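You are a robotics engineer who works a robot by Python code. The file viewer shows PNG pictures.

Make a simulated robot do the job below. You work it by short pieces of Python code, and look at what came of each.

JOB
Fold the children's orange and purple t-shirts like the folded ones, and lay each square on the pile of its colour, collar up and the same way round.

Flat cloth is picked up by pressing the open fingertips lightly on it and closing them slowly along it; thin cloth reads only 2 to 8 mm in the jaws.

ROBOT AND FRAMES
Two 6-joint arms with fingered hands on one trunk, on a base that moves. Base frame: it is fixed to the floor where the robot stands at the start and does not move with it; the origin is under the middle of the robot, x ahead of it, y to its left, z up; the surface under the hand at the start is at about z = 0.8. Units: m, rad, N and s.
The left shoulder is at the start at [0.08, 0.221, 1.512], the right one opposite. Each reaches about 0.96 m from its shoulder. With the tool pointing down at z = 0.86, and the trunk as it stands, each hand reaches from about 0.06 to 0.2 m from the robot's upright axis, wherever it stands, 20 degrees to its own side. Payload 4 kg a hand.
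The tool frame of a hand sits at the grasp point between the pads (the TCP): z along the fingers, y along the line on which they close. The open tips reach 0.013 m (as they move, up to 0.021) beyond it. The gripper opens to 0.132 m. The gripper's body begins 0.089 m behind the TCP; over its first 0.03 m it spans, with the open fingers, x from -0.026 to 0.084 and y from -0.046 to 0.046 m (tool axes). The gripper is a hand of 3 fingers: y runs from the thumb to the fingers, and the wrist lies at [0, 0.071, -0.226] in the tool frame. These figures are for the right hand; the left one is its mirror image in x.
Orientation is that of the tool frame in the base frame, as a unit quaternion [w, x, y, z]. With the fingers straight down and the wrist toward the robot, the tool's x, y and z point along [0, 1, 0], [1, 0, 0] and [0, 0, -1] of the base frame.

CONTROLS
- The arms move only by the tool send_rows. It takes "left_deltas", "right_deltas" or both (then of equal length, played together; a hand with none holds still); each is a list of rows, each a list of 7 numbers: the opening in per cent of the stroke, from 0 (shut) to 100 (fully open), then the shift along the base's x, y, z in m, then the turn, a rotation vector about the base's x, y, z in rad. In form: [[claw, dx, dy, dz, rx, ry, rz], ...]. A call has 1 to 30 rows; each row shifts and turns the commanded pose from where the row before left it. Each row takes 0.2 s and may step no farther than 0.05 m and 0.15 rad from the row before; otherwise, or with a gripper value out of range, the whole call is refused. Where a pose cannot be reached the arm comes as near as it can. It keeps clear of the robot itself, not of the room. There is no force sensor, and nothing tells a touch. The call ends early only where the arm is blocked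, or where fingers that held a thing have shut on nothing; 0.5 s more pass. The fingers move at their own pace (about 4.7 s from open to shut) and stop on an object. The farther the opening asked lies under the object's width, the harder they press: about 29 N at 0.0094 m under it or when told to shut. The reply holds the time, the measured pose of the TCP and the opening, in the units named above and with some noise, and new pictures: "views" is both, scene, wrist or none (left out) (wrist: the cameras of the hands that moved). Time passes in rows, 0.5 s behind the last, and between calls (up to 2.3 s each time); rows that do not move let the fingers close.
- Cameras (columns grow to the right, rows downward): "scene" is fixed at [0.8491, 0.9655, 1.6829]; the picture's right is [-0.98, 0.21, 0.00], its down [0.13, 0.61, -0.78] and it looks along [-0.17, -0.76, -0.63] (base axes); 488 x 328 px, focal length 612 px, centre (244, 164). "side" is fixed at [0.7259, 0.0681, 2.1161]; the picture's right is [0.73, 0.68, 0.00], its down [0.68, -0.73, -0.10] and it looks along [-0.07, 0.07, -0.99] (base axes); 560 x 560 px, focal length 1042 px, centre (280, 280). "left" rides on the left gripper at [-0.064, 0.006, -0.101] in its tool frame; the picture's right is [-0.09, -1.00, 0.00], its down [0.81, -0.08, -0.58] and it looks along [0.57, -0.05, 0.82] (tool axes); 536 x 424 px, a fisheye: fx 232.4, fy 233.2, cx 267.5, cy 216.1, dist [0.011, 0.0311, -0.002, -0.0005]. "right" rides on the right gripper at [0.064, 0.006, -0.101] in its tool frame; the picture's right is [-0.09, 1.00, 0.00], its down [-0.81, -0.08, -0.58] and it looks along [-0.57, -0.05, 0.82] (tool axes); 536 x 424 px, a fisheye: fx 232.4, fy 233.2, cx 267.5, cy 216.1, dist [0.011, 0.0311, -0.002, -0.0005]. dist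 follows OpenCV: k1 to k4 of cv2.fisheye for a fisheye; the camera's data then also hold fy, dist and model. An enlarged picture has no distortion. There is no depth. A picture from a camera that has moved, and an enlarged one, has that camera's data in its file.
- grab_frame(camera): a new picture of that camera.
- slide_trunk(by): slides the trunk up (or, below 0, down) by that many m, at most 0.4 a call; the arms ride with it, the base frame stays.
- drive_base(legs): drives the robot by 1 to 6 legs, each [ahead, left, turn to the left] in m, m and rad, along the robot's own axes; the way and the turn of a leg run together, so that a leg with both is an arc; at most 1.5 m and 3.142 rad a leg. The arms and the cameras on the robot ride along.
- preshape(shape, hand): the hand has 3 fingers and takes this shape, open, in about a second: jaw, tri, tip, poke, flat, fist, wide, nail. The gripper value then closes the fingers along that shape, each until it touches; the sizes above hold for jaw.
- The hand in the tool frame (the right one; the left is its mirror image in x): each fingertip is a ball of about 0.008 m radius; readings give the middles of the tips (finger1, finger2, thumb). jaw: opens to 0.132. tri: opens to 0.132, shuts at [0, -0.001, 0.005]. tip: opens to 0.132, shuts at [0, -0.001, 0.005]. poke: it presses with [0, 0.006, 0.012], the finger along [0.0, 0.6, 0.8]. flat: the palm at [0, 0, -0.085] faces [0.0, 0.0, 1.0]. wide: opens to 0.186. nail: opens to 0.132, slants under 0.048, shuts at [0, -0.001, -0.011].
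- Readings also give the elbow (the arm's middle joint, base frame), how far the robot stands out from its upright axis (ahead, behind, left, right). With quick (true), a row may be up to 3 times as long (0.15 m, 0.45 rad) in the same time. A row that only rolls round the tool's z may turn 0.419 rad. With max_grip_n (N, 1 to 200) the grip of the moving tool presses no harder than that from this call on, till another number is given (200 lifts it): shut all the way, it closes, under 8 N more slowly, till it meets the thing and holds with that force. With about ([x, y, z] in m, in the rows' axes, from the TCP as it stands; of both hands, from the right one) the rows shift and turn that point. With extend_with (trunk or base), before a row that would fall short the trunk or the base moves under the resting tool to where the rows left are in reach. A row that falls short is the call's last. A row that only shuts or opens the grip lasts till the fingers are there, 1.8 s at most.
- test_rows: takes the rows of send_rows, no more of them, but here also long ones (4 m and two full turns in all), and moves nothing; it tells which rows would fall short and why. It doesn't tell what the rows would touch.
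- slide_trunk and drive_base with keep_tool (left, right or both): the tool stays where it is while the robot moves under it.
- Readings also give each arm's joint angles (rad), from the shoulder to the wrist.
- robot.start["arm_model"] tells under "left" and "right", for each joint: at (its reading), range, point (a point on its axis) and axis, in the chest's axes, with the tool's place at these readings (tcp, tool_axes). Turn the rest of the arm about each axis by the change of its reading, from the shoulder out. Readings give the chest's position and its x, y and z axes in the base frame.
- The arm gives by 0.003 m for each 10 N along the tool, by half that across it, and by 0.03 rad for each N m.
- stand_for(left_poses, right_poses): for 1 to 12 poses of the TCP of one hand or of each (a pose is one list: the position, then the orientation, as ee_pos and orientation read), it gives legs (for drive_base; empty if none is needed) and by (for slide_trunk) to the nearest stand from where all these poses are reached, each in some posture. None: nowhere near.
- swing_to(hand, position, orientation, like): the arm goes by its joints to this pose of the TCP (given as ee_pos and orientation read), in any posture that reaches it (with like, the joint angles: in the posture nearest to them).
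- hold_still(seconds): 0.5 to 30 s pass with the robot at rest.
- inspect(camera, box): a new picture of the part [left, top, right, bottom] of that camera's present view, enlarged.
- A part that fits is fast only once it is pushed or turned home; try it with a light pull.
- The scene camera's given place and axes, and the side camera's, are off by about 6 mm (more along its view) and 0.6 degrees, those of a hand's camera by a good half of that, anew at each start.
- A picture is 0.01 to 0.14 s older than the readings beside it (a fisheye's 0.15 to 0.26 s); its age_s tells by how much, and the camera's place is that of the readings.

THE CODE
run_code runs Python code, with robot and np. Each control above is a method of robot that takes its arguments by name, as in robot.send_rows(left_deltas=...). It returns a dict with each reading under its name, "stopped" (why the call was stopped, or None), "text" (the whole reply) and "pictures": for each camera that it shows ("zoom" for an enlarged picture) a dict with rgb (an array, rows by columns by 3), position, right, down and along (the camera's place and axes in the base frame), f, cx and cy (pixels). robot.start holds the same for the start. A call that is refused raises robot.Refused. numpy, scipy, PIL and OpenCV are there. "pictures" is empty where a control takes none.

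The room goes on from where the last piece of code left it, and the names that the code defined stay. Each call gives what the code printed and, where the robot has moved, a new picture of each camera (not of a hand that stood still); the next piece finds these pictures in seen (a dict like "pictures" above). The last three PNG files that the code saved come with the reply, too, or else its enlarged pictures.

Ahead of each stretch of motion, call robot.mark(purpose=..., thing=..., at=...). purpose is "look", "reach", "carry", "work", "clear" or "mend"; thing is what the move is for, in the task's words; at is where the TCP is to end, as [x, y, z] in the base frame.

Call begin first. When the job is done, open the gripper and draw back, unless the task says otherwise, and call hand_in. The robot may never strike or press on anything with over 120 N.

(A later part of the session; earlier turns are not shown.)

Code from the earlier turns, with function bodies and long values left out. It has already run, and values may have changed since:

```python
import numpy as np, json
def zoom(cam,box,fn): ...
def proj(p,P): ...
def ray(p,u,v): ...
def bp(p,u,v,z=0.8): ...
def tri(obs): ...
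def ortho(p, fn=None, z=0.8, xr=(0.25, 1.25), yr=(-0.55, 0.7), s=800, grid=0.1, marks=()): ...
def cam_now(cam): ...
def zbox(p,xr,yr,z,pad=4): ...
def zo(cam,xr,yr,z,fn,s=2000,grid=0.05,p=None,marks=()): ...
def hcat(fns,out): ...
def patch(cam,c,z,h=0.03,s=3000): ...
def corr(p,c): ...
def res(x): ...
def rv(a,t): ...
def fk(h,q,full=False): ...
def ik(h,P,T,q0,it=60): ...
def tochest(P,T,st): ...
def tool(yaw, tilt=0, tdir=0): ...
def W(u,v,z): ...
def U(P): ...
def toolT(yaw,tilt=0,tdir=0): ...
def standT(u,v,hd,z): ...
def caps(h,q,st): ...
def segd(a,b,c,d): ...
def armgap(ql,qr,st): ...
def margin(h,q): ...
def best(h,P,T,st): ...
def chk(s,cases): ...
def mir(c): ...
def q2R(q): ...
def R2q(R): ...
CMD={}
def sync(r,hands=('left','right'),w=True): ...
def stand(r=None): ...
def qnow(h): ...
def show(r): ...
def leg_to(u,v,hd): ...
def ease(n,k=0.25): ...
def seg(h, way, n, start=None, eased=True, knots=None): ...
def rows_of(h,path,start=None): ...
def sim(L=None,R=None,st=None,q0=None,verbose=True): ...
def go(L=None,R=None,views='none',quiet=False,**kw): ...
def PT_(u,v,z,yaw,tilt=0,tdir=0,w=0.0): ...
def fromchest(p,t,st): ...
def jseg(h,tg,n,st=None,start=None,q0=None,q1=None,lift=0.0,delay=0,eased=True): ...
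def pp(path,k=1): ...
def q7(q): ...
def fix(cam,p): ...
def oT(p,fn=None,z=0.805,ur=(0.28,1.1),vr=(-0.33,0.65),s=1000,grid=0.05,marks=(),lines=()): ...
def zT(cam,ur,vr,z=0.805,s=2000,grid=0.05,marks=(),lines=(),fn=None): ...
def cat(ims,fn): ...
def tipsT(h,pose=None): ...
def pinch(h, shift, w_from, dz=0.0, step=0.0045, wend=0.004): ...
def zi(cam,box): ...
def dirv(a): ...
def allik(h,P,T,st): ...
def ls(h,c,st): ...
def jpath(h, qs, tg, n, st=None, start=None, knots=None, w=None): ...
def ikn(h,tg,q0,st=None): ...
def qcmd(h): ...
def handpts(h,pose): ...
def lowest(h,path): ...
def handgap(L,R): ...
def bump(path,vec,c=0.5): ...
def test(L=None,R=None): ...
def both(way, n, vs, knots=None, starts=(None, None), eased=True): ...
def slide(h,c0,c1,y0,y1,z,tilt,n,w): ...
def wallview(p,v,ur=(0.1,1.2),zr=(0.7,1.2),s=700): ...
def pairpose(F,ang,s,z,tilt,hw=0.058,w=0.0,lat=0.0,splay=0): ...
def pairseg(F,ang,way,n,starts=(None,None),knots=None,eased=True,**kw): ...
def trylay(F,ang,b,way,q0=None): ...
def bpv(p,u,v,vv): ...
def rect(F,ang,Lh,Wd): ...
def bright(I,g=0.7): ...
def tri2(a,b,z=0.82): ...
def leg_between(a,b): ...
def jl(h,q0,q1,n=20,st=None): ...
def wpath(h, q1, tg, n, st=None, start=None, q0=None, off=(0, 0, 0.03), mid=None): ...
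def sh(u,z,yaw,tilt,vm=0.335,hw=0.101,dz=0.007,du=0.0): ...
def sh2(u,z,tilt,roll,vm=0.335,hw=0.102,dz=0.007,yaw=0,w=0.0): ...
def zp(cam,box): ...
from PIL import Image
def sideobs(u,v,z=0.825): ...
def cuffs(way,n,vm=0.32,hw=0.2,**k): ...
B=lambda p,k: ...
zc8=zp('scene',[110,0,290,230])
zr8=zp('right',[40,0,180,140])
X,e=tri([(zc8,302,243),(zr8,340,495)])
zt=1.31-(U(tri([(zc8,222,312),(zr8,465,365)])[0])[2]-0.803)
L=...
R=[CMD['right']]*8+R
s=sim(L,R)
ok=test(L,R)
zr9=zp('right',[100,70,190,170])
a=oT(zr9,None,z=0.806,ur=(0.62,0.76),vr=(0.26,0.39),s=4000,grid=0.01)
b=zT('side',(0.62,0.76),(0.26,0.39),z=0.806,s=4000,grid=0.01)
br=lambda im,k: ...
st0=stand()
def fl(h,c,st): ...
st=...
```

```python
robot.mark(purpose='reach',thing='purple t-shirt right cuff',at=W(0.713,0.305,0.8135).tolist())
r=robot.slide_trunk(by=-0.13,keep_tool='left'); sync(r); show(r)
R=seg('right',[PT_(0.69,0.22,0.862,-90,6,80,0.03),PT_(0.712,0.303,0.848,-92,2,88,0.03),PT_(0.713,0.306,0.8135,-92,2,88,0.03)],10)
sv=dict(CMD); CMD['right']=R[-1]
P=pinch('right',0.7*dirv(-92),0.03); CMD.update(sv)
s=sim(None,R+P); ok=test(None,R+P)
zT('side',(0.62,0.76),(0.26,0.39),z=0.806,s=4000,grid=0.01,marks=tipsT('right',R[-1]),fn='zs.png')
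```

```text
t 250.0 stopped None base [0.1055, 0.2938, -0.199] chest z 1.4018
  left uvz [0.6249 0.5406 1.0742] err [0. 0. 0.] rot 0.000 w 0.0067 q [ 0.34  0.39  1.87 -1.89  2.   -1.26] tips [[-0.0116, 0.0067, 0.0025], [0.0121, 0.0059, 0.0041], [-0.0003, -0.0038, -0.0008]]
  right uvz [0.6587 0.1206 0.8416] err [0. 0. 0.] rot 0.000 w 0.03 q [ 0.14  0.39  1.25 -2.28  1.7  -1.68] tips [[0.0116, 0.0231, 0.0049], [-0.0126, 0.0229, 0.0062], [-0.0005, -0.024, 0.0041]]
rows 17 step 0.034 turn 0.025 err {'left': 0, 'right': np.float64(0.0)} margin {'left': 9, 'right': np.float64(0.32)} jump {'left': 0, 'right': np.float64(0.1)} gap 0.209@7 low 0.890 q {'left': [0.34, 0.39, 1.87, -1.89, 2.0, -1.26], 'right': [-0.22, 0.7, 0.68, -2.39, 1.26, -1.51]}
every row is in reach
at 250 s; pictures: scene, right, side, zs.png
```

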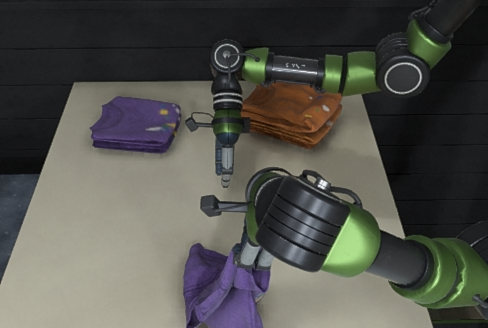

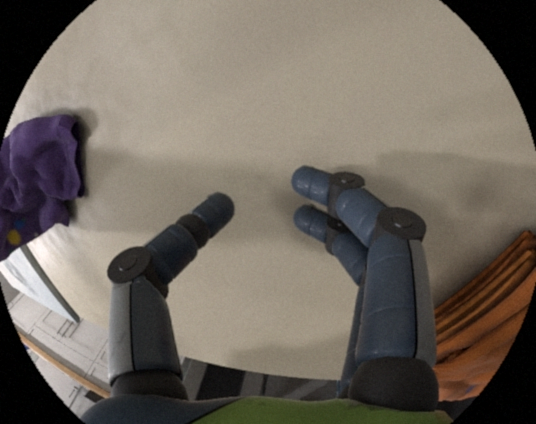

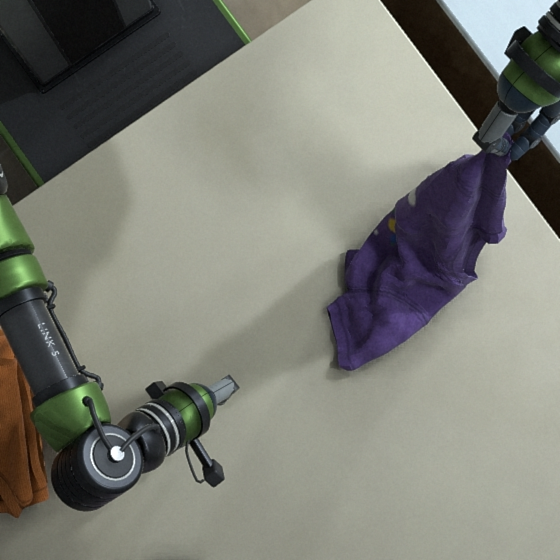

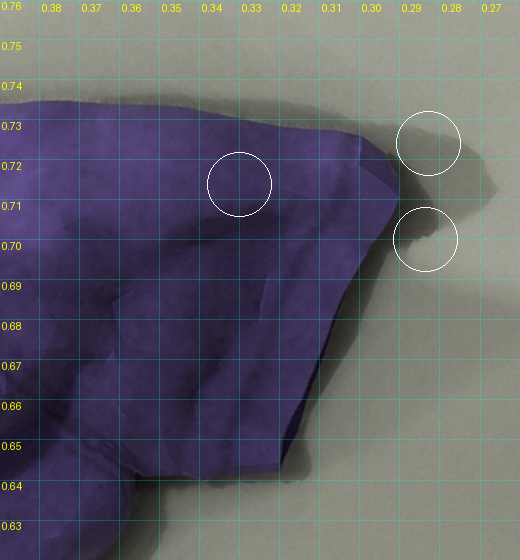

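```python
R=seg('right',[PT_(0.69,0.22,0.862,-90,6,80,0.03),PT_(0.712,0.301,0.850,-92,2,88,0.03),PT_(0.713,0.304,0.8135,-92,2,88,0.03)],11)
sv=dict(CMD); CMD['right']=R[-1]
P=pinch('right',0.7*dirv(-92),0.03); CMD.update(sv)
r=go(None,R+P)
br(zi('right',[200,120,340,260]),1.7).save('hands.png')
```

```text
t 254.2 stopped None base [0.1055, 0.2938, -0.199] chest z 1.4021
  left uvz [0.6248 0.5411 1.0736] err [-0.0001  0.0005 -0.0006] rot 0.000 w 0.0067 q [ 0.34  0.39  1.87 -1.89  2.   -1.26] tips [[-0.0116, 0.0067, 0.0025], [0.0121, 0.0059, 0.0041], [-0.0003, -0.0038, -0.0008]]
  right uvz [0.7121 0.2956 0.8127] err [-0.0006  0.0007 -0.0008] rot 0.006 w 0.0097 q [-0.22  0.65  0.77 -2.4   1.28 -1.48] tips [[0.0115, 0.0068, 0.0024], [-0.0123, 0.0055, 0.0031], [0.0, -0.0051, -0.0008]]
at 254 s; pictures: scene, right, side, hands.png
```

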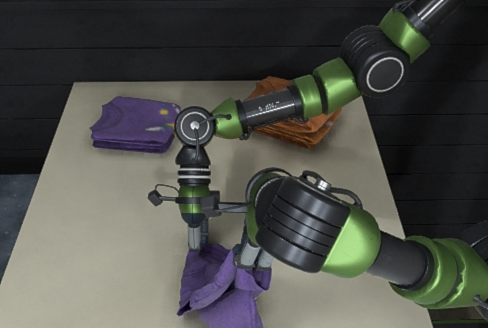

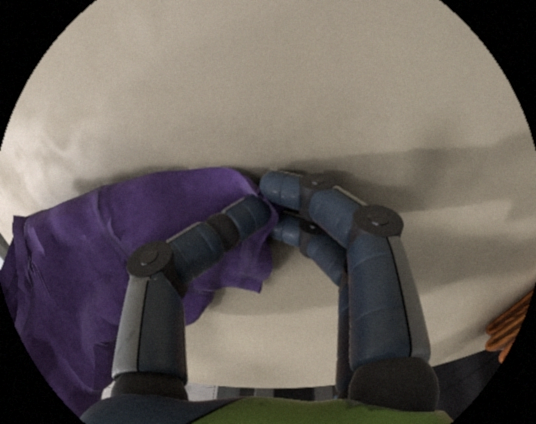

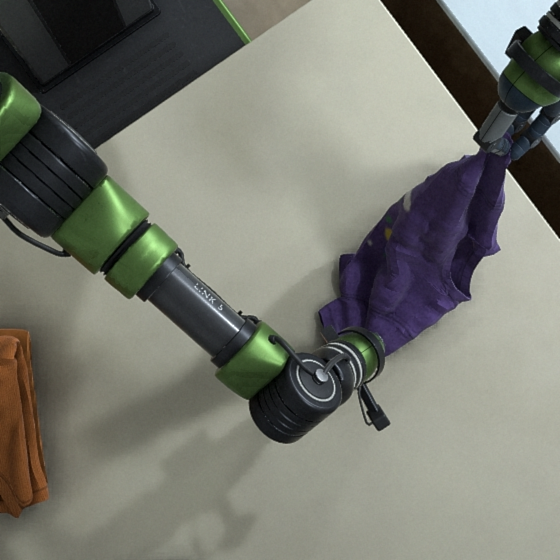

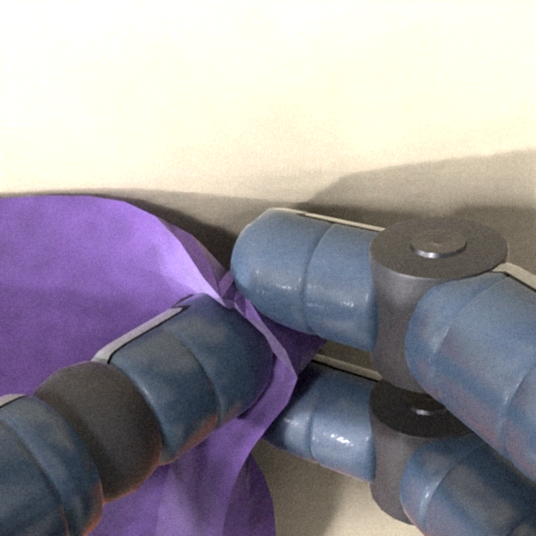

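```python
kn=[0,0.25,0.5,0.77,1]
L=seg('left',[PT_(0.66,0.54,1.105,91,28,-55,0.0),PT_(0.72,0.53,1.15,92,31,-52,0.0),PT_(0.80,0.515,1.18,92,32,-50,0.0),PT_(0.85,0.51,1.18,92,32,-50,0.0)],20,knots=kn)
R=seg('right',[PT_(0.715,0.245,0.915,-92,10,75,0.0),PT_(0.74,0.17,1.06,-92,22,60,0.0),PT_(0.80,0.136,1.17,-92,31,50,0.0),PT_(0.85,0.13,1.18,-92,32,50,0.0)],20,knots=kn)
s=sim(L,R); ok=test(L,R)
print([round(float(np.linalg.norm(a[0]-b[0])),3) for a,b in zip(L,R)])
if s['ok'] and ok:
    robot.mark(purpose='carry',thing='purple t-shirt',at=W(0.85,0.51,1.18).tolist())
    r=go(L,R)
```

```text
rows 20 step 0.044 turn 0.054 err {'left': np.float64(0.0002), 'right': np.float64(0.0002)} margin {'left': np.float64(0.02), 'right': np.float64(0.24)} jump {'left': np.float64(0.08), 'right': np.float64(0.1)} gap 0.228@0 low 0.896 q {'left': [0.21, 1.0, 0.99, -1.95, 1.69, -1.52], 'right': [0.17, 0.99, 1.02, -1.96, 1.66, -1.49]}
every row is in reach
[0.368, 0.365, 0.362, 0.359, 0.357, 0.355, 0.356, 0.361, 0.366, 0.372, 0.374, 0.376, 0.377, 0.379, 0.38, 0.381, 0.381, 0.381, 0.38, 0.38]
t 258.8 stopped None base [0.1055, 0.2938, -0.199] chest z 1.402
  left uvz [0.8503 0.5096 1.179 ] err [ 0.0003 -0.0004 -0.001 ] rot 0.006 w 0.0067 q [ 0.21  0.98  1.06 -1.94  1.7  -1.49] tips [[-0.0116, 0.0067, 0.0025], [0.0121, 0.0059, 0.0041], [-0.0003, -0.0038, -0.0008]]
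  right uvz [0.8496 0.13   1.1789] err [-0.0004 -0.     -0.0011] rot 0.008 w 0.0086 q [ 0.18  0.96  1.09 -1.96  1.68 -1.45] tips [[0.0115, 0.0068, 0.0024], [-0.0123, 0.0055, 0.0031], [0.0, -0.0051, -0.0008]]
at 259 s; pictures: scene, right, left, side
```

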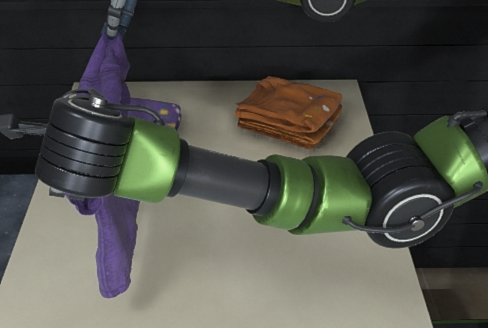

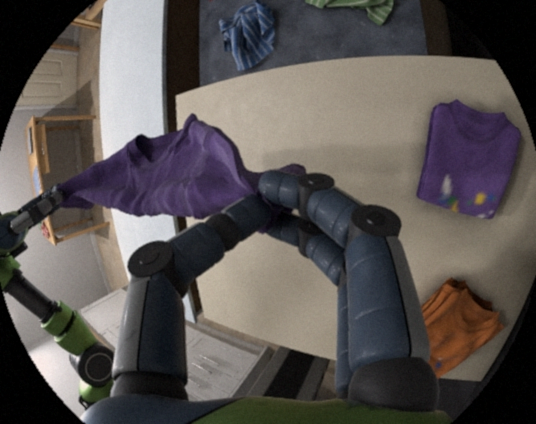

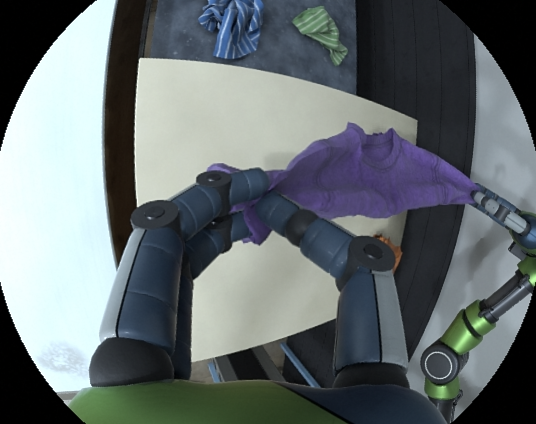

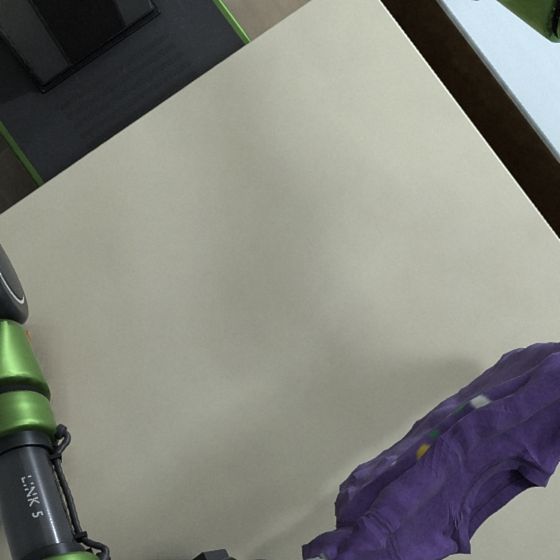

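```python
za=zp('left',[290,100,480,240]); zb=zp('right',[60,90,270,240]); zc=zp('scene',[40,150,220,328]); zd=zp('side',[290,320,560,560])
cat([B(za,1.1),B(zb,1.9)],'hands.png'); cat([B(zc,1.4),B(zd,1.5)],'zs.png')
```

```text
at 260 s; pictures: hands.png, zs.png
```

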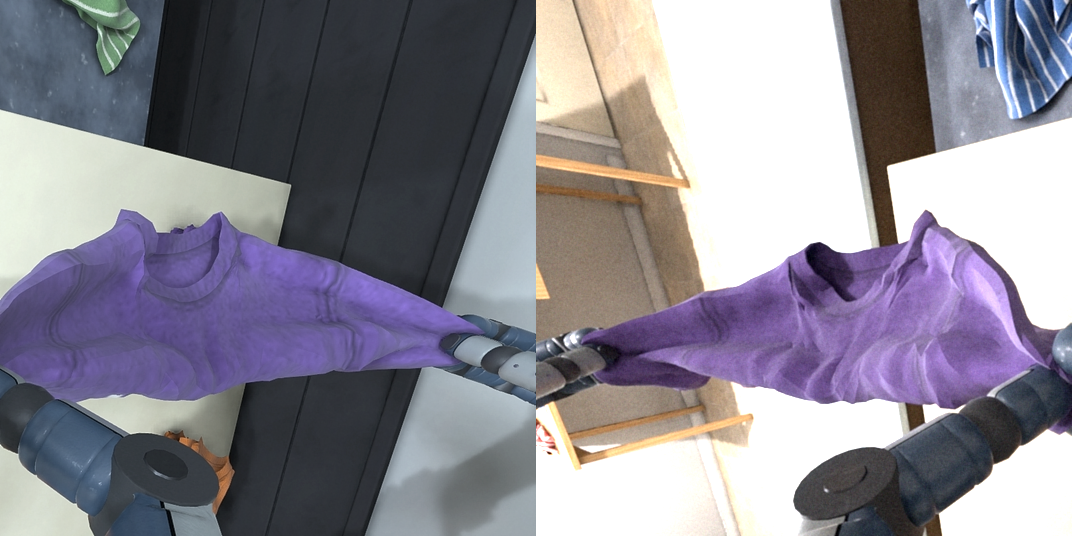

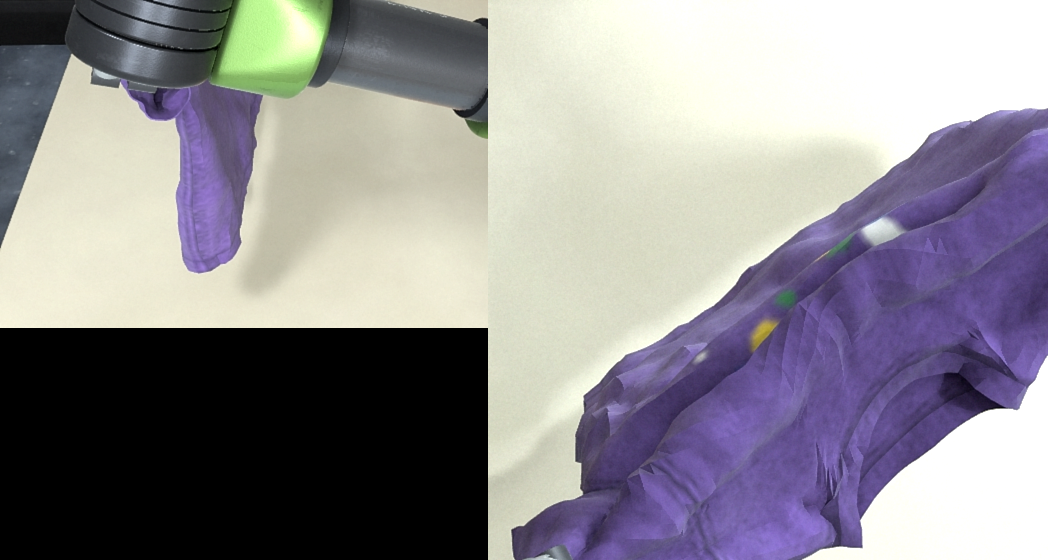

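```python
for o in [[(za,122,210),(zb,282,243)],[(za,221,211),(zb,391,210)],[(za,183,300),(zb,322,312)]]:
    X,e=tri(o); print(U(X),np.round(e,3))
print(bpv(zc,200,272,0.467),bpv(zc,235,255,0.40))
st=stand()
for x in [(0.82,1.085,90,38,38),(0.70,1.0,88,42,32),(0.60,0.92,86,45,28),(0.52,0.86,85,45,28),(0.49,0.835,85,40,30),(0.49,0.835,85,50,25),(0.52,0.86,85,60,20)]:
    print('  ',x,fl('left',(x[0],0.51,x[1],x[2],x[3],-x[4]),st),fl('right',(x[0],0.13,x[1],-x[2],x[3],x[4]),st), lowest('left',PT_(x[0],0.51,x[1],x[2],x[3],-x[4],0.0)) if True else '')
```

```text
[0.9192 0.3676 1.0929] [0. 0.]
[0.9297 0.269  1.0848] [0. 0.]
[0.8712 0.3204 1.106 ] [0. 0.]
[0.8489 0.467  0.877 ] [0.8333 0.4    0.8181]
Traceback (most recent call last):
  File "code117", line 7, in <module>
    print('  ',x,fl('left',(x[0],0.51,x[1],x[2],x[3],-x[4]),st),fl('right',(x[0],0.13,x[1],-x[2],x[3],x[4]),st), lowest('left',PT_(x[0],0.51,x[1],x[2],x[3],-x[4],0.0)) if True else '')
                                                                                                                 ~~~~~~^^^^^^^^^^^^^^^^^^^^^^^^^^^^^^^^^^^^^^^^^^^^^^^^
  File "code37", line 6, in lowest
    def lowest(h,path): return min(p[2]-r for pose in path for p,r in handpts(h,pose))
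                               ~~~^^^^^^^^^^^^^^^^^^^^^^^^^^^^^^^^^^^^^^^^^^^^^^^^^^^^
  File "code37", line 6, in <genexpr>
    def lowest(h,path): return min(p[2]-r for pose in path for p,r in handpts(h,pose))
                                                                      ~~~~~~~^^^^^^^^
  File "code37", line 5, in handpts
    return [(P+R@np.array(p),r) for p,r in pts]
               ~^~~~~~~~~~~~
ValueError: matmul: Input operand 0 does not have enough dimensions (has 0, gufunc core with signature (n?,k),(k,m?)->(n?,m?) requires 1)
at 260 s; pictures: none, as the robot has not moved
```

```python
way=[(0.83,1.14,92,36,42),(0.78,1.10,91,40,36),(0.67,1.0,89,48,28),(0.565,0.905,87,55,22)]
L,R=cuffs(way,14,hw=0.193)
s=sim(L,R); ok=test(L,R); print(lowest('left',L),lowest('right',R))
if s['ok'] and ok:
    robot.mark(purpose='work',thing='purple t-shirt',at=W(0.565,0.513,0.905).tolist())
    r=go(L,R)
    zT('side',(0.45,0.90),(0.06,0.60),z=0.81,s=1700,grid=0.05,fn='zs.png')
```

```text
rows 14 step 0.036 turn 0.056 err {'left': np.float64(0.0), 'right': np.float64(0.0002)} margin {'left': np.float64(0.33), 'right': np.float64(0.35)} jump {'left': np.float64(0.16), 'right': np.float64(0.16)} gap 0.300@13 low 0.929 q {'left': [0.41, -0.21, 1.85, -1.85, 1.5, -2.41], 'right': [0.33, -0.23, 1.87, -1.86, 1.43, -2.39]}
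every row is in reach
0.8827043175746282 0.8827043175746282
t 263.3 stopped None base [0.1055, 0.2938, -0.199] chest z 1.4021
  left uvz [0.5643 0.512  0.9045] err [-0.0007 -0.001  -0.0005] rot 0.006 w 0.0067 q [ 0.41 -0.22  1.87 -1.86  1.5  -2.4 ] tips [[-0.0128, 0.0061, 0.0037], [0.0121, 0.0059, 0.0041], [-0.0003, -0.0038, -0.0008]]
  right uvz [0.5643 0.1272 0.9044] err [-0.0007  0.0002 -0.0006] rot 0.010 w 0.0086 q [ 0.34 -0.24  1.88 -1.86  1.43 -2.38] tips [[0.0115, 0.0068, 0.0024], [-0.0123, 0.0055, 0.0031], [0.0, -0.0051, -0.0008]]
at 264 s; pictures: scene, right, left, side, zs.png
```

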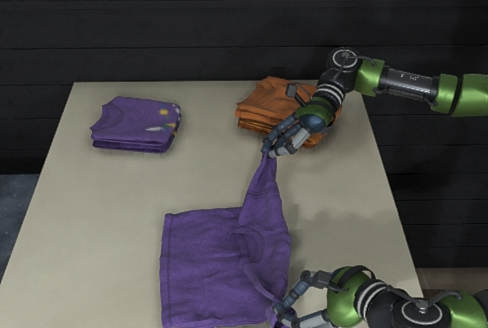

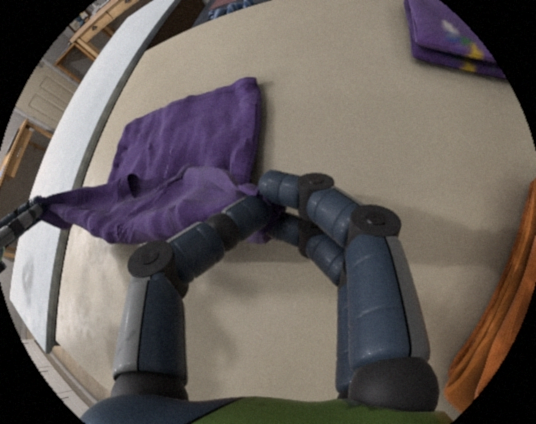

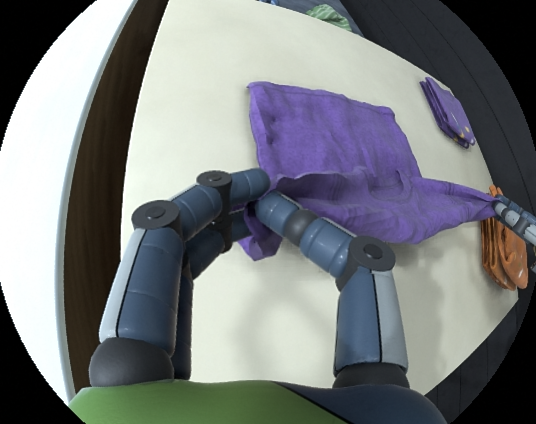

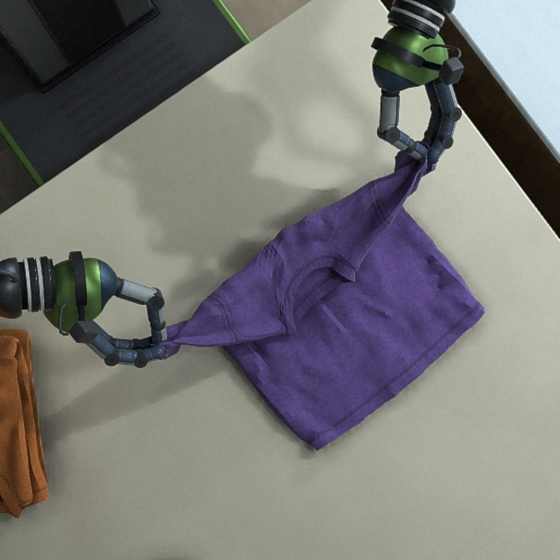

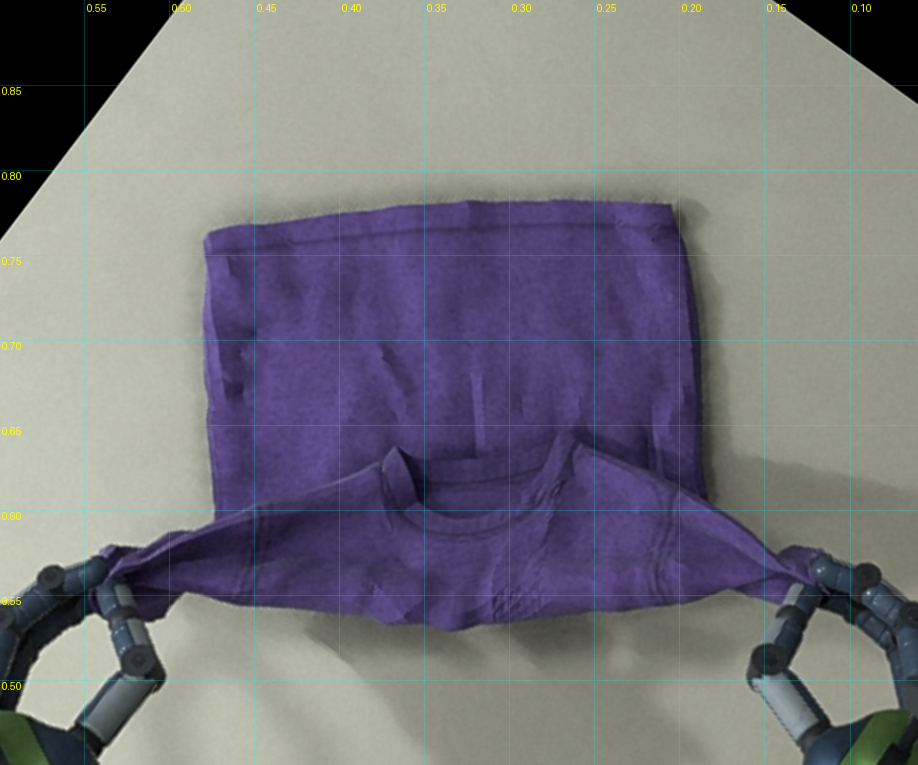

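```python
zc=zp('scene',[150,130,340,328]); zd=zp('side',[210,170,420,380])
cat([B(zc,1.4),B(zd,1.5)],'zs.png')
print([j['range'] for j in robot.start['arm_model']['left']['joints']] if 'joints' in robot.start['arm_model']['left'] else robot.start['arm_model']['left'])
st=stand()
for x in [(0.565,0.905,87,75,15),(0.565,0.93,87,90,15),(0.60,0.97,87,90,15),(0.60,0.97,87,105,15),(0.65,1.02,87,110,15)]:
    print('  ',x,fl('left',(x[0],0.51,x[1],x[2],x[3],-x[4]),st))
```

```text
{'at': [0.00035, 0.63722, 0.0, 1.03533, -0.00052, -1.86576, 0.00017], 'range': [[-1.8675, 1.8675], [-1.15192, 2.16421], [0.0, 0.0], [0.03491, 2.56563], [-2.86234, 2.86234], [-2.00713, 2.00713], [-3.00197, 3.00197]], 'point': [[0.0735, 0.22, 0.1042], [0.074, 0.2201, 0.0005], [0.1413, 0.2202, -0.0896], [0.3287, 0.2203, -0.2773], [0.4415, 0.2203, -0.3035], [0.6728, 0.2204, -0.279], [0.6596, 0.2205, -0.3477]], 'axis': [[-0.004, -0.0005, 1.0], [0.0003, -1.0, -0.0005], [0.0, 0.0, 0.0], [0.0003, -1.0, -0.0005], [-0.9944, -0.0003, -0.1054], [0.0004, -1.0, -0.0009], [0.1883, -0.0009, 0.9821]], 'slides': [False, False, False, False, False, False, False], 'tcp': [0.7209, 0.2207, -0.5104], 'tool_axes': [[-0.0005, 1.0, 0.001], [0.8734, -0.0001, 0.4871], [0.4871, 0.0011, -0.8734]]}
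   (0.565, 0.905, 87, 75, 15) [[0.41, -0.29, 1.72, -1.61, 1.35, -2.94]]
   (0.565, 0.93, 87, 90, 15) []
   (0.6, 0.97, 87, 90, 15) []
   (0.6, 0.97, 87, 105, 15) [[0.35, -0.15, 1.44, -1.19, 1.45, 2.79]]
   (0.65, 1.02, 87, 110, 15) [[0.29, -0.03, 1.42, -1.13, 1.4, 2.79]]
at 264 s; pictures: zs.png
```

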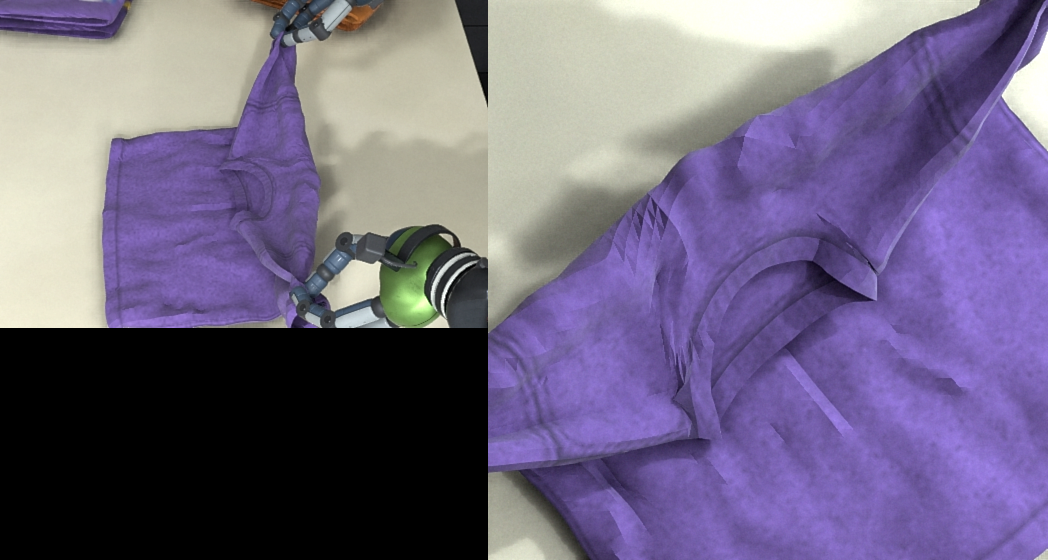

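```python
L,R=cuffs([(0.51,0.862,85,34,36),(0.468,0.828,84,14,70)],8,hw=0.198,vm=0.325)
def mir(way,n,vm,starts=(None,None),**k):
    # way: (u,hw,z,yaw,tilt,tdir,w) for the left; mirrored for the right
    L=seg('left',[PT_(x[0],vm+x[1],x[2],x[3],x[4],-x[5],x[6]) for x in way],n,start=starts[0],**k)
    R=seg('right',[PT_(x[0],vm-x[1],x[2],-x[3],x[4],x[5],x[6]) for x in way],n,start=starts[1],**k)
    return L,R
L2,R2=mir([(0.468,0.208,0.829,84,14,70,0.03)],5,0.325,(L[-1],R[-1]))
L3,R3=mir([(0.468,0.235,0.842,84,12,70,0.03),(0.48,0.235,0.89,82,12,70,0.03),(0.53,0.17,0.93,80,12,70,0.03)],9,0.325,(L2[-1],R2[-1]))
LL,RR=L+L2+L3,R+R2+R3
s=sim(LL,RR); ok=test(LL,RR); print(lowest('left',LL))
if s['ok'] and ok:
    robot.mark(purpose='work',thing='purple t-shirt',at=W(0.468,0.523,0.828).tolist())
    r=go(L,R,quiet=True)
    robot.mark(purpose='clear',thing='purple t-shirt',at=W(0.53,0.495,0.93).tolist())
    r=go(L2+L3,R2+R3)
    zT('side',(0.40,0.85),(0.06,0.60),z=0.81,s=1700,grid=0.05,fn='zs.png')
```

```text
rows 22 step 0.026 turn 0.126 err {'left': np.float64(0.0427), 'right': np.float64(0.0174)} margin {'left': np.float64(0.0), 'right': np.float64(0.0)} jump {'left': np.float64(0.09), 'right': np.float64(0.1)} gap 0.283@21 low 0.901 q {'left': [0.2, 0.11, 1.87, -2.16, 2.01, -1.53], 'right': [0.11, 0.1, 1.89, -2.17, 1.97, -1.48]}
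left hand would fall short: row 16, 17, 18 (row 16: joint 5 at its end (1 is at the shoulder); short by 0.022 m and 0.017 rad; the last pose is in reach with the trunk moved by 0.05 m; with extend_with the robot looks for a place from which the rows are in reach)
right hand would fall short: row 17, 18 (row 17: joint 5 at its end (1 is at the shoulder); short by 0.01 m and 0.017 rad; another posture of the arm reaches the last pose; with extend_with the robot looks for a place from which the rows are in reach)
0.8090086572517119
at 264 s; pictures: scene, side
```

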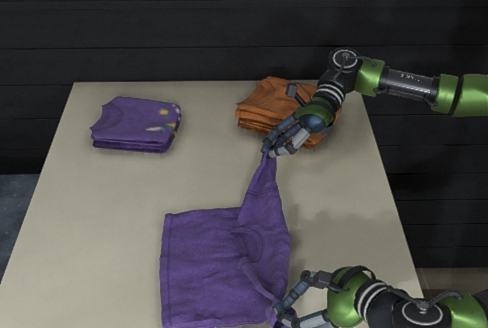

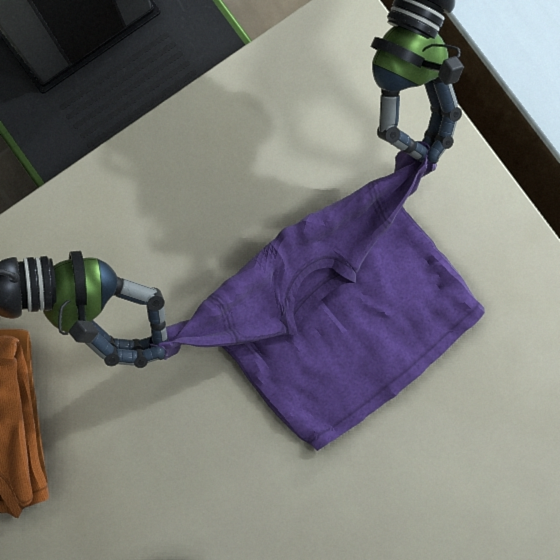

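```python
import linecache
ks=sorted([k for k in linecache.cache if k.startswith('code')],key=lambda k:int(k[4:]) if k[4:].isdigit() else 0)
print(len(ks))
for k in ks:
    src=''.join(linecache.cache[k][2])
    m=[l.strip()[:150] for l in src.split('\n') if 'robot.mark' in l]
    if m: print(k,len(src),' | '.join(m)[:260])
```

```text
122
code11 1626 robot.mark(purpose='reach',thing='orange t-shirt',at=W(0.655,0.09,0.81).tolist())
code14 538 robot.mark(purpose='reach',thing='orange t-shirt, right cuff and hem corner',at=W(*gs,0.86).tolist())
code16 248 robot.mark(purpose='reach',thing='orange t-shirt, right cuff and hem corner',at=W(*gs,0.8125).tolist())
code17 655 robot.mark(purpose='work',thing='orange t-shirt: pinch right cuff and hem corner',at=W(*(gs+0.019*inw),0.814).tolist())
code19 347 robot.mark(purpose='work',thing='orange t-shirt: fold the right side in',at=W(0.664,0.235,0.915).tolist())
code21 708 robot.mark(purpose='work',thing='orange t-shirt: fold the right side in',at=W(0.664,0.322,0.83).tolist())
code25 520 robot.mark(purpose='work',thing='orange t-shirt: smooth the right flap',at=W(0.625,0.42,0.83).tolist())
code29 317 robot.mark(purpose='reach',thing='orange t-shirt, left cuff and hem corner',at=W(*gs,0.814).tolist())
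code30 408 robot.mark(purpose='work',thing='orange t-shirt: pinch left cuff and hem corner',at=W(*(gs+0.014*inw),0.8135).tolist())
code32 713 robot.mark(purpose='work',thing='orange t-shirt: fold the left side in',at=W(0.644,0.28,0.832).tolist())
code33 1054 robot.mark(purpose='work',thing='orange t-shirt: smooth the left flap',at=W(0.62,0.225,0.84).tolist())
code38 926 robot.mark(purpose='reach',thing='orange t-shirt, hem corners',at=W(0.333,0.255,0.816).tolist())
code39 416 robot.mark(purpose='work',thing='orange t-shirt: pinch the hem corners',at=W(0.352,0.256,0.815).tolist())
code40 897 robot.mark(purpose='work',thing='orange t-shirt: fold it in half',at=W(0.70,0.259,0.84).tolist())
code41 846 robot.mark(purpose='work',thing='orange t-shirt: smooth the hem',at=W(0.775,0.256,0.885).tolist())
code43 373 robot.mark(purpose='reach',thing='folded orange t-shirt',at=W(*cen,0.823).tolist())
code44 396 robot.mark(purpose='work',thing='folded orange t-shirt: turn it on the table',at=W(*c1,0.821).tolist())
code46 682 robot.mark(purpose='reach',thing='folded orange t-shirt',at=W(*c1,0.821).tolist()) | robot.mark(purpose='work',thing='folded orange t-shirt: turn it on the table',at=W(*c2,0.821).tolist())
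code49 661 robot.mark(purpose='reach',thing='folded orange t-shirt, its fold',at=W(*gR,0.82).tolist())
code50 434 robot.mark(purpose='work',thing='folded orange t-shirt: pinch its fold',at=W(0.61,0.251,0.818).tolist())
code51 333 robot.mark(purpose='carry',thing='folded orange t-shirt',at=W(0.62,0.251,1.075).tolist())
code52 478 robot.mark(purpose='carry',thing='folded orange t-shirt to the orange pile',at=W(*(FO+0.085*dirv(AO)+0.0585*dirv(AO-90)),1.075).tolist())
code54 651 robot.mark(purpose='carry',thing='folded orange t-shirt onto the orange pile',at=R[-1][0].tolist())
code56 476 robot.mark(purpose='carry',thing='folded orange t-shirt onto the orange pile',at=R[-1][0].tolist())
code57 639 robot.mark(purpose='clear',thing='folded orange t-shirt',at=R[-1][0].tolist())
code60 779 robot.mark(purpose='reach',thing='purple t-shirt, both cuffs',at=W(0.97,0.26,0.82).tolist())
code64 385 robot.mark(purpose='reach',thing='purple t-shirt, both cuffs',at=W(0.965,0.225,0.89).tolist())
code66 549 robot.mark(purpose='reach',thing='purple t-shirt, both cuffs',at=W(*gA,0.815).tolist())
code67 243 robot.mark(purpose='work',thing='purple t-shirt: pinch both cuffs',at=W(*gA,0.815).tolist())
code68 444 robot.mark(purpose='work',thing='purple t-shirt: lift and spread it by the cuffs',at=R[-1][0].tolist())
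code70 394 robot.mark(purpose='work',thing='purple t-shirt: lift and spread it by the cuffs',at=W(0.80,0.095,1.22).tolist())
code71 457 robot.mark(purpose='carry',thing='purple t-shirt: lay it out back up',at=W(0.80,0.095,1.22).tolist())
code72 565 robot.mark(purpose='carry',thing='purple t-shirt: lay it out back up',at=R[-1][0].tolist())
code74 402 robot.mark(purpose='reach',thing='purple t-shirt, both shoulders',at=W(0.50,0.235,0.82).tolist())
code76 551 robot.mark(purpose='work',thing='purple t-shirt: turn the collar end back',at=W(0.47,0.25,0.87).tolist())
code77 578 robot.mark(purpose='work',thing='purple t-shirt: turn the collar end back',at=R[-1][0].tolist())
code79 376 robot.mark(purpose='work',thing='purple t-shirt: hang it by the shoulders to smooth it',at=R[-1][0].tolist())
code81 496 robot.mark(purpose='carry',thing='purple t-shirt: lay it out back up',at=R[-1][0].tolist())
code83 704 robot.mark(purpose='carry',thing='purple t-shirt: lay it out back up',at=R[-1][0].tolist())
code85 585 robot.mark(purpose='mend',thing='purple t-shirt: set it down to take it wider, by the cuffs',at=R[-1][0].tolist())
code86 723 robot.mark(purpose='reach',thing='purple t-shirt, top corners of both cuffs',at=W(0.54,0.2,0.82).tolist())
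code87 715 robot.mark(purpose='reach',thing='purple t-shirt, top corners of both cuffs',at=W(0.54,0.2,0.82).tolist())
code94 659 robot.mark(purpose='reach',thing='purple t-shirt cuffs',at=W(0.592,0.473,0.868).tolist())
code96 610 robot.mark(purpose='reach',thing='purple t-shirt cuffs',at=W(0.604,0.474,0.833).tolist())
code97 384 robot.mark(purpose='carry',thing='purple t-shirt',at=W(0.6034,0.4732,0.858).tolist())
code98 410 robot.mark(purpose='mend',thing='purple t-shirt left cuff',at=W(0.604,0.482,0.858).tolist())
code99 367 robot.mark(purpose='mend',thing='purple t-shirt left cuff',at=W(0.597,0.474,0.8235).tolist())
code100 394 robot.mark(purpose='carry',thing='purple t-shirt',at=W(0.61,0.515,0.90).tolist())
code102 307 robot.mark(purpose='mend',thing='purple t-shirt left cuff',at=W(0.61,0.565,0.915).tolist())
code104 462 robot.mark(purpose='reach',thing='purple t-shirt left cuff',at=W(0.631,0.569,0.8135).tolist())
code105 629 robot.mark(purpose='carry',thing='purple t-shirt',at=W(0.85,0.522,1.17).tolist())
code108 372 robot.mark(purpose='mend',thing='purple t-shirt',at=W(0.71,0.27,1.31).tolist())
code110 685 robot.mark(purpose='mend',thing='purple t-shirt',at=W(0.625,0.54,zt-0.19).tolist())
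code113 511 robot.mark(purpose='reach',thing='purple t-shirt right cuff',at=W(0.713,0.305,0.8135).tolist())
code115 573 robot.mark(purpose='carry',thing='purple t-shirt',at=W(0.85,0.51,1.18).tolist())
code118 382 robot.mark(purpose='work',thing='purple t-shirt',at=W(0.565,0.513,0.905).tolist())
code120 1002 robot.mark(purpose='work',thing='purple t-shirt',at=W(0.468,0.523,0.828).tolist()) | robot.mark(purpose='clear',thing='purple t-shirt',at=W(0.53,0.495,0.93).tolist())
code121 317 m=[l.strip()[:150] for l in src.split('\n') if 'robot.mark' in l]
at 264 s; pictures: none, as the robot has not moved
```

```python
L,R=cuffs([(0.51,0.862,87,38,30),(0.468,0.828,87,22,40)],8,hw=0.198,vm=0.325)
L2,R2=mir([(0.468,0.208,0.829,87,20,35,0.03)],5,0.325,(L[-1],R[-1]))
L3,R3=mir([(0.47,0.233,0.842,87,20,25,0.03),(0.485,0.23,0.885,85,20,20,0.03),(0.535,0.15,0.915,70,16,15,0.03)],10,0.325,(L2[-1],R2[-1]))
LL,RR=L+L2+L3,R+R2+R3
s=sim(LL,RR); ok=test(LL,RR); print(lowest('left',LL))
if s['ok'] and ok:
    robot.mark(purpose='work',thing='purple t-shirt: lay it out back up',at=W(0.468,0.523,0.828).tolist())
    r=go(L,R,quiet=True)
    robot.mark(purpose='clear',thing='purple t-shirt',at=W(0.535,0.475,0.915).tolist())
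    r=go(L2+L3,R2+R3)
    cat([zT('side',(0.40,0.85),(0.06,0.60),z=0.81,s=1500,grid=0.05),zT('scene',(0.40,0.85),(0.06,0.50),z=0.81,s=1500,grid=0.05)],'zs.png')
```

```text
rows 23 step 0.025 turn 0.094 err {'left': np.float64(0.0002), 'right': np.float64(0.0002)} margin {'left': np.float64(0.05), 'right': np.float64(0.12)} jump {'left': np.float64(0.08), 'right': np.float64(0.08)} gap 0.222@22 low 0.896 q {'left': [0.08, 0.02, 1.97, -2.36, 1.95, -1.78], 'right': [-0.02, 0.02, 1.97, -2.38, 1.89, -1.72]}
every row is in reach
0.8068633538975327
t 269.8 stopped None base [0.1055, 0.2938, -0.199] chest z 1.402
  left uvz [0.5345 0.4738 0.9143] err [-0.0005 -0.0012 -0.0007] rot 0.008 w 0.0297 q [ 0.08  0.    2.   -2.36  1.94 -1.78] tips [[-0.0113, 0.0225, 0.0046], [0.0122, 0.0233, 0.0063], [0.0002, -0.0237, 0.0039]]
  right uvz [0.5341 0.175  0.9141] err [-0.0009  0.     -0.0009] rot 0.009 w 0.0308 q [-0.01 -0.    2.   -2.37  1.88 -1.71] tips [[0.012, 0.0232, 0.0047], [-0.0125, 0.0228, 0.0055], [-0.0002, -0.0238, 0.0039]]
at 270 s; pictures: scene, right, left, side, zs.png
```

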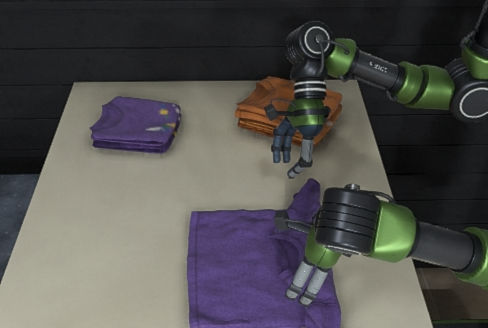

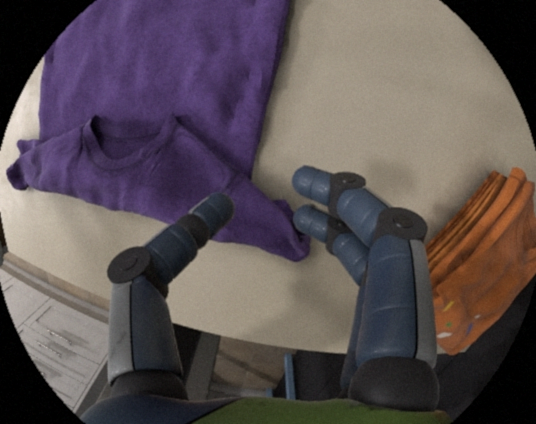

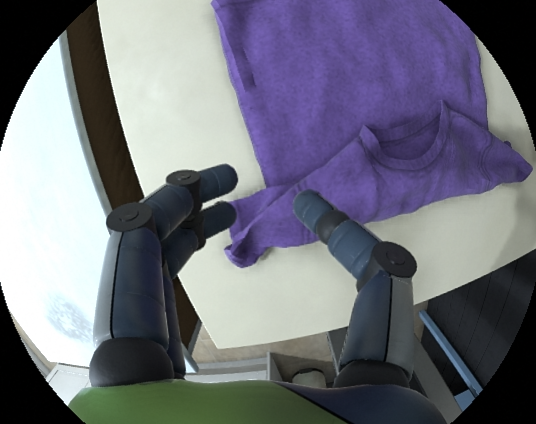

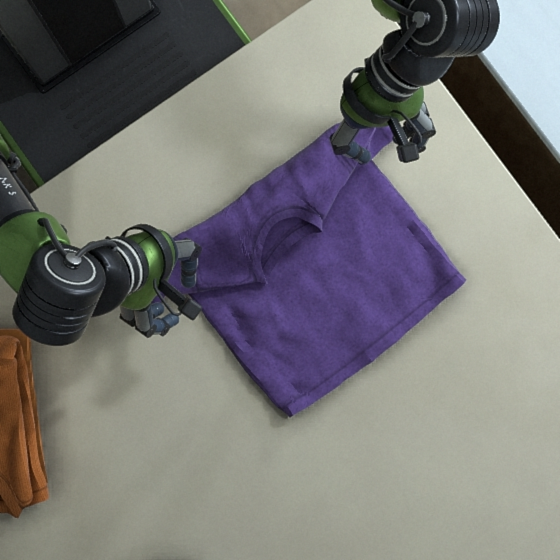

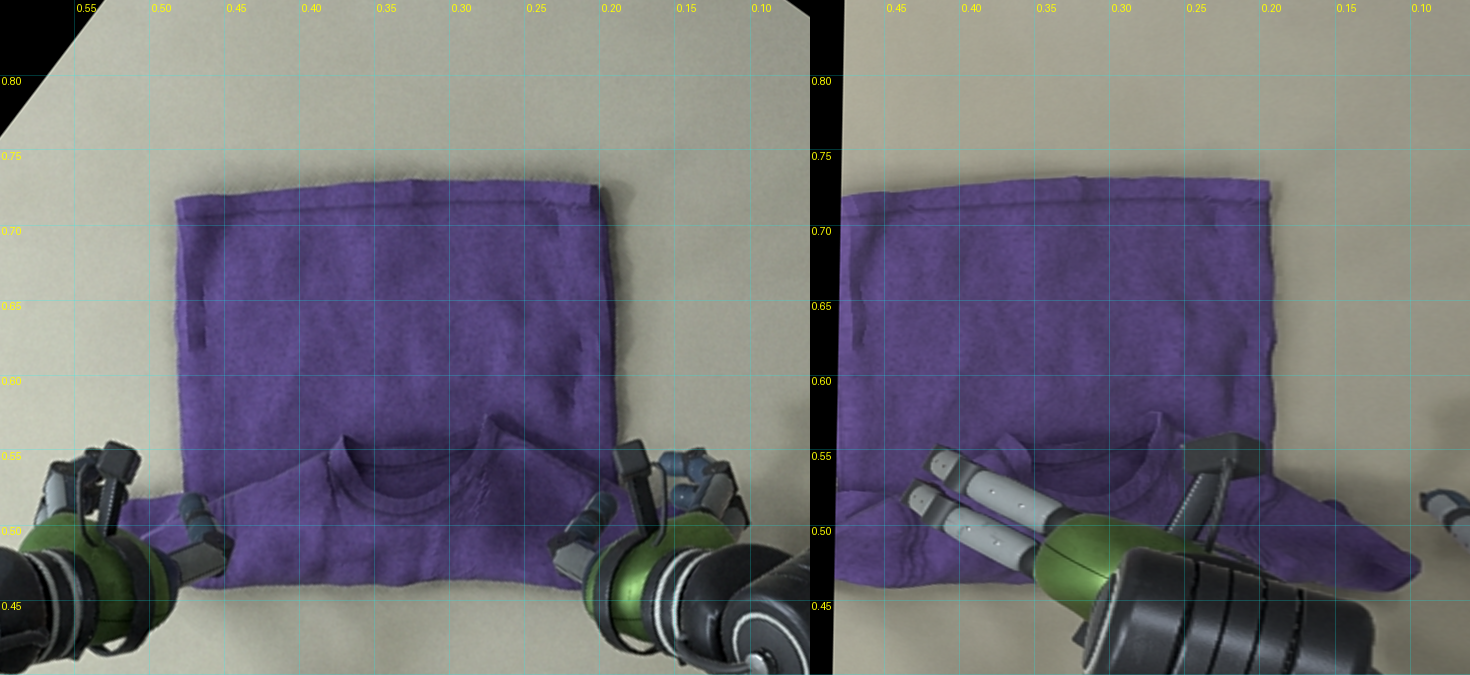

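```python
za=zp('left',[320,80,480,220]); zb=zp('right',[70,90,230,220])
cat([B(za,1.1),B(zb,1.9)],'hands.png')
cat([oT(za,None,0.82,(0.45,0.60),(0.22,0.46),3000,0.02),br(oT(zb,None,0.82,(0.45,0.60),(0.20,0.44),3000,0.02),1.8)],'zs.png')
```

```text
at 270 s; pictures: hands.png, zs.png
```

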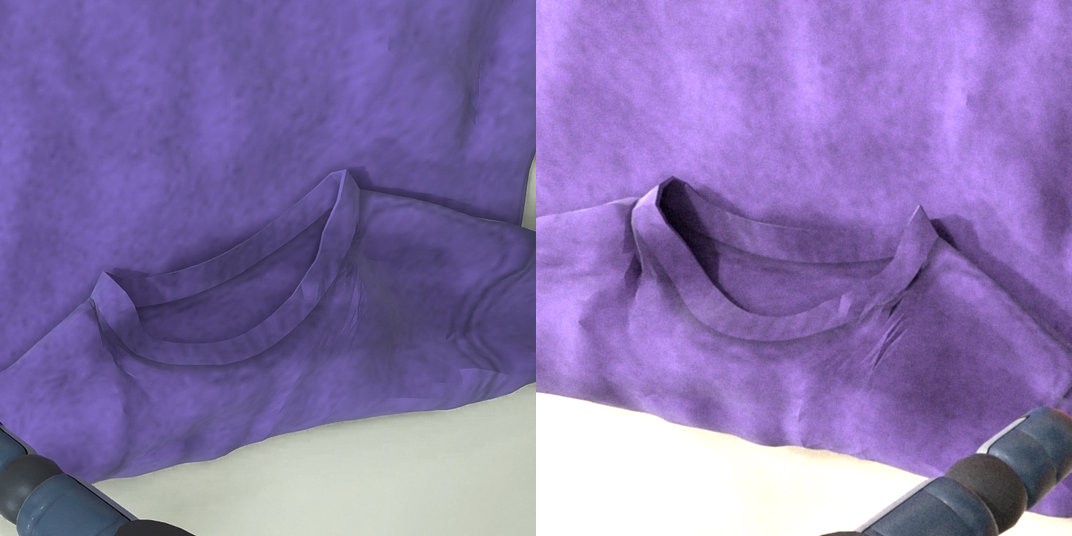

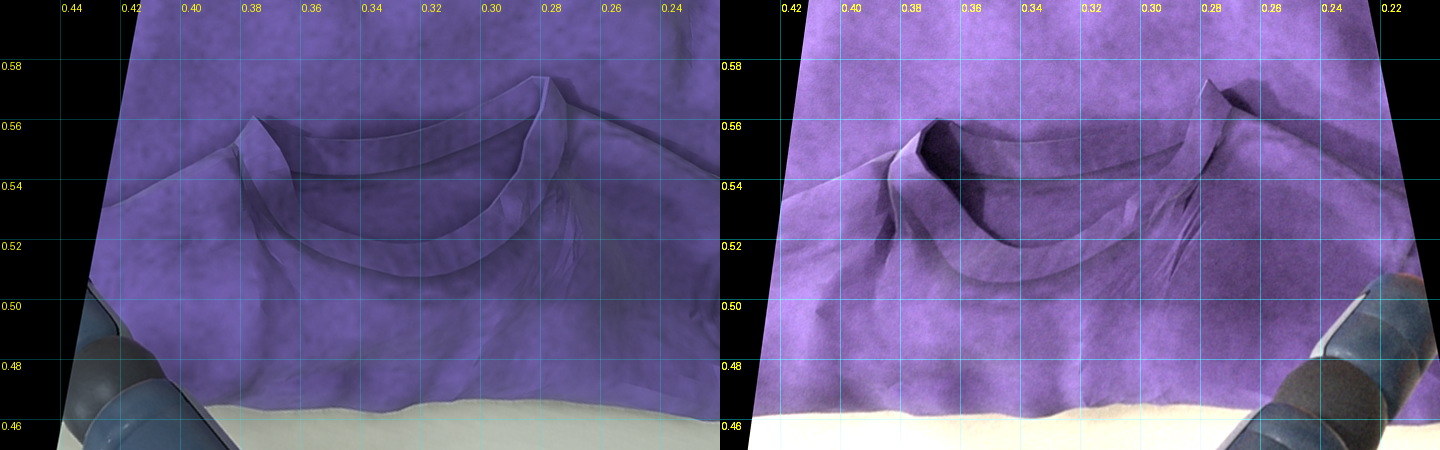

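```python
for nm,o in [('Ltip',[(za,105,271),(zb,123,184)]),('Lneck',[(za,92,300),(zb,99,202)]),('Rtip',[(za,345,170),(zb,384,204)]),('Rneck',[(za,360,189),(zb,402,236)]),('front',[(za,320,266),(zb,302,303)]),('backL',[(za,142,308),(zb,163,234)])]:
    X,e=tri(o); print(nm,U(X),np.round(e,4))
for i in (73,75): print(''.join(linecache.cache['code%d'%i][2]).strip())
```

```text
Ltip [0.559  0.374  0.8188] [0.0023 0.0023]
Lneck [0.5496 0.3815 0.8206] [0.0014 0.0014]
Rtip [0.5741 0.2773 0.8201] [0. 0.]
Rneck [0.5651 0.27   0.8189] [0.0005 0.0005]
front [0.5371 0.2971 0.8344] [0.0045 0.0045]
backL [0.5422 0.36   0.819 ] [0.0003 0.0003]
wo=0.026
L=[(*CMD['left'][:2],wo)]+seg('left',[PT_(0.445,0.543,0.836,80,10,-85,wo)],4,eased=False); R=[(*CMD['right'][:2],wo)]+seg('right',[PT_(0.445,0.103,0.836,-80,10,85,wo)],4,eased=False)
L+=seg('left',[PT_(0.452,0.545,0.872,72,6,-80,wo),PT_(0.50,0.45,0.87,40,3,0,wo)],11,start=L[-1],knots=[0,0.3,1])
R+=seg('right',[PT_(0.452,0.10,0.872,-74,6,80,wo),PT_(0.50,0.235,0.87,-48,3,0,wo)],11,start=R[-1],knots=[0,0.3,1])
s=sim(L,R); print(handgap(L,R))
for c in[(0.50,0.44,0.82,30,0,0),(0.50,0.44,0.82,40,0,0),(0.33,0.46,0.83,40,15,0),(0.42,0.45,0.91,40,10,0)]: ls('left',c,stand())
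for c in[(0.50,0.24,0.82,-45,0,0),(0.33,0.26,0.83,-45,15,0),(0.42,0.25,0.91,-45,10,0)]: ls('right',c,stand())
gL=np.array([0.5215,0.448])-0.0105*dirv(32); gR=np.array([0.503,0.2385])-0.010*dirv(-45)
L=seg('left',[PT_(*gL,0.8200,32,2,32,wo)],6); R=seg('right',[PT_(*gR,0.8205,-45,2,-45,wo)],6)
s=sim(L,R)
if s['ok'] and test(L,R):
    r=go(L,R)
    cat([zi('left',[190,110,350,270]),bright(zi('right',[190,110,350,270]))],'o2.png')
at 270 s; pictures: none, as the robot has not moved
```

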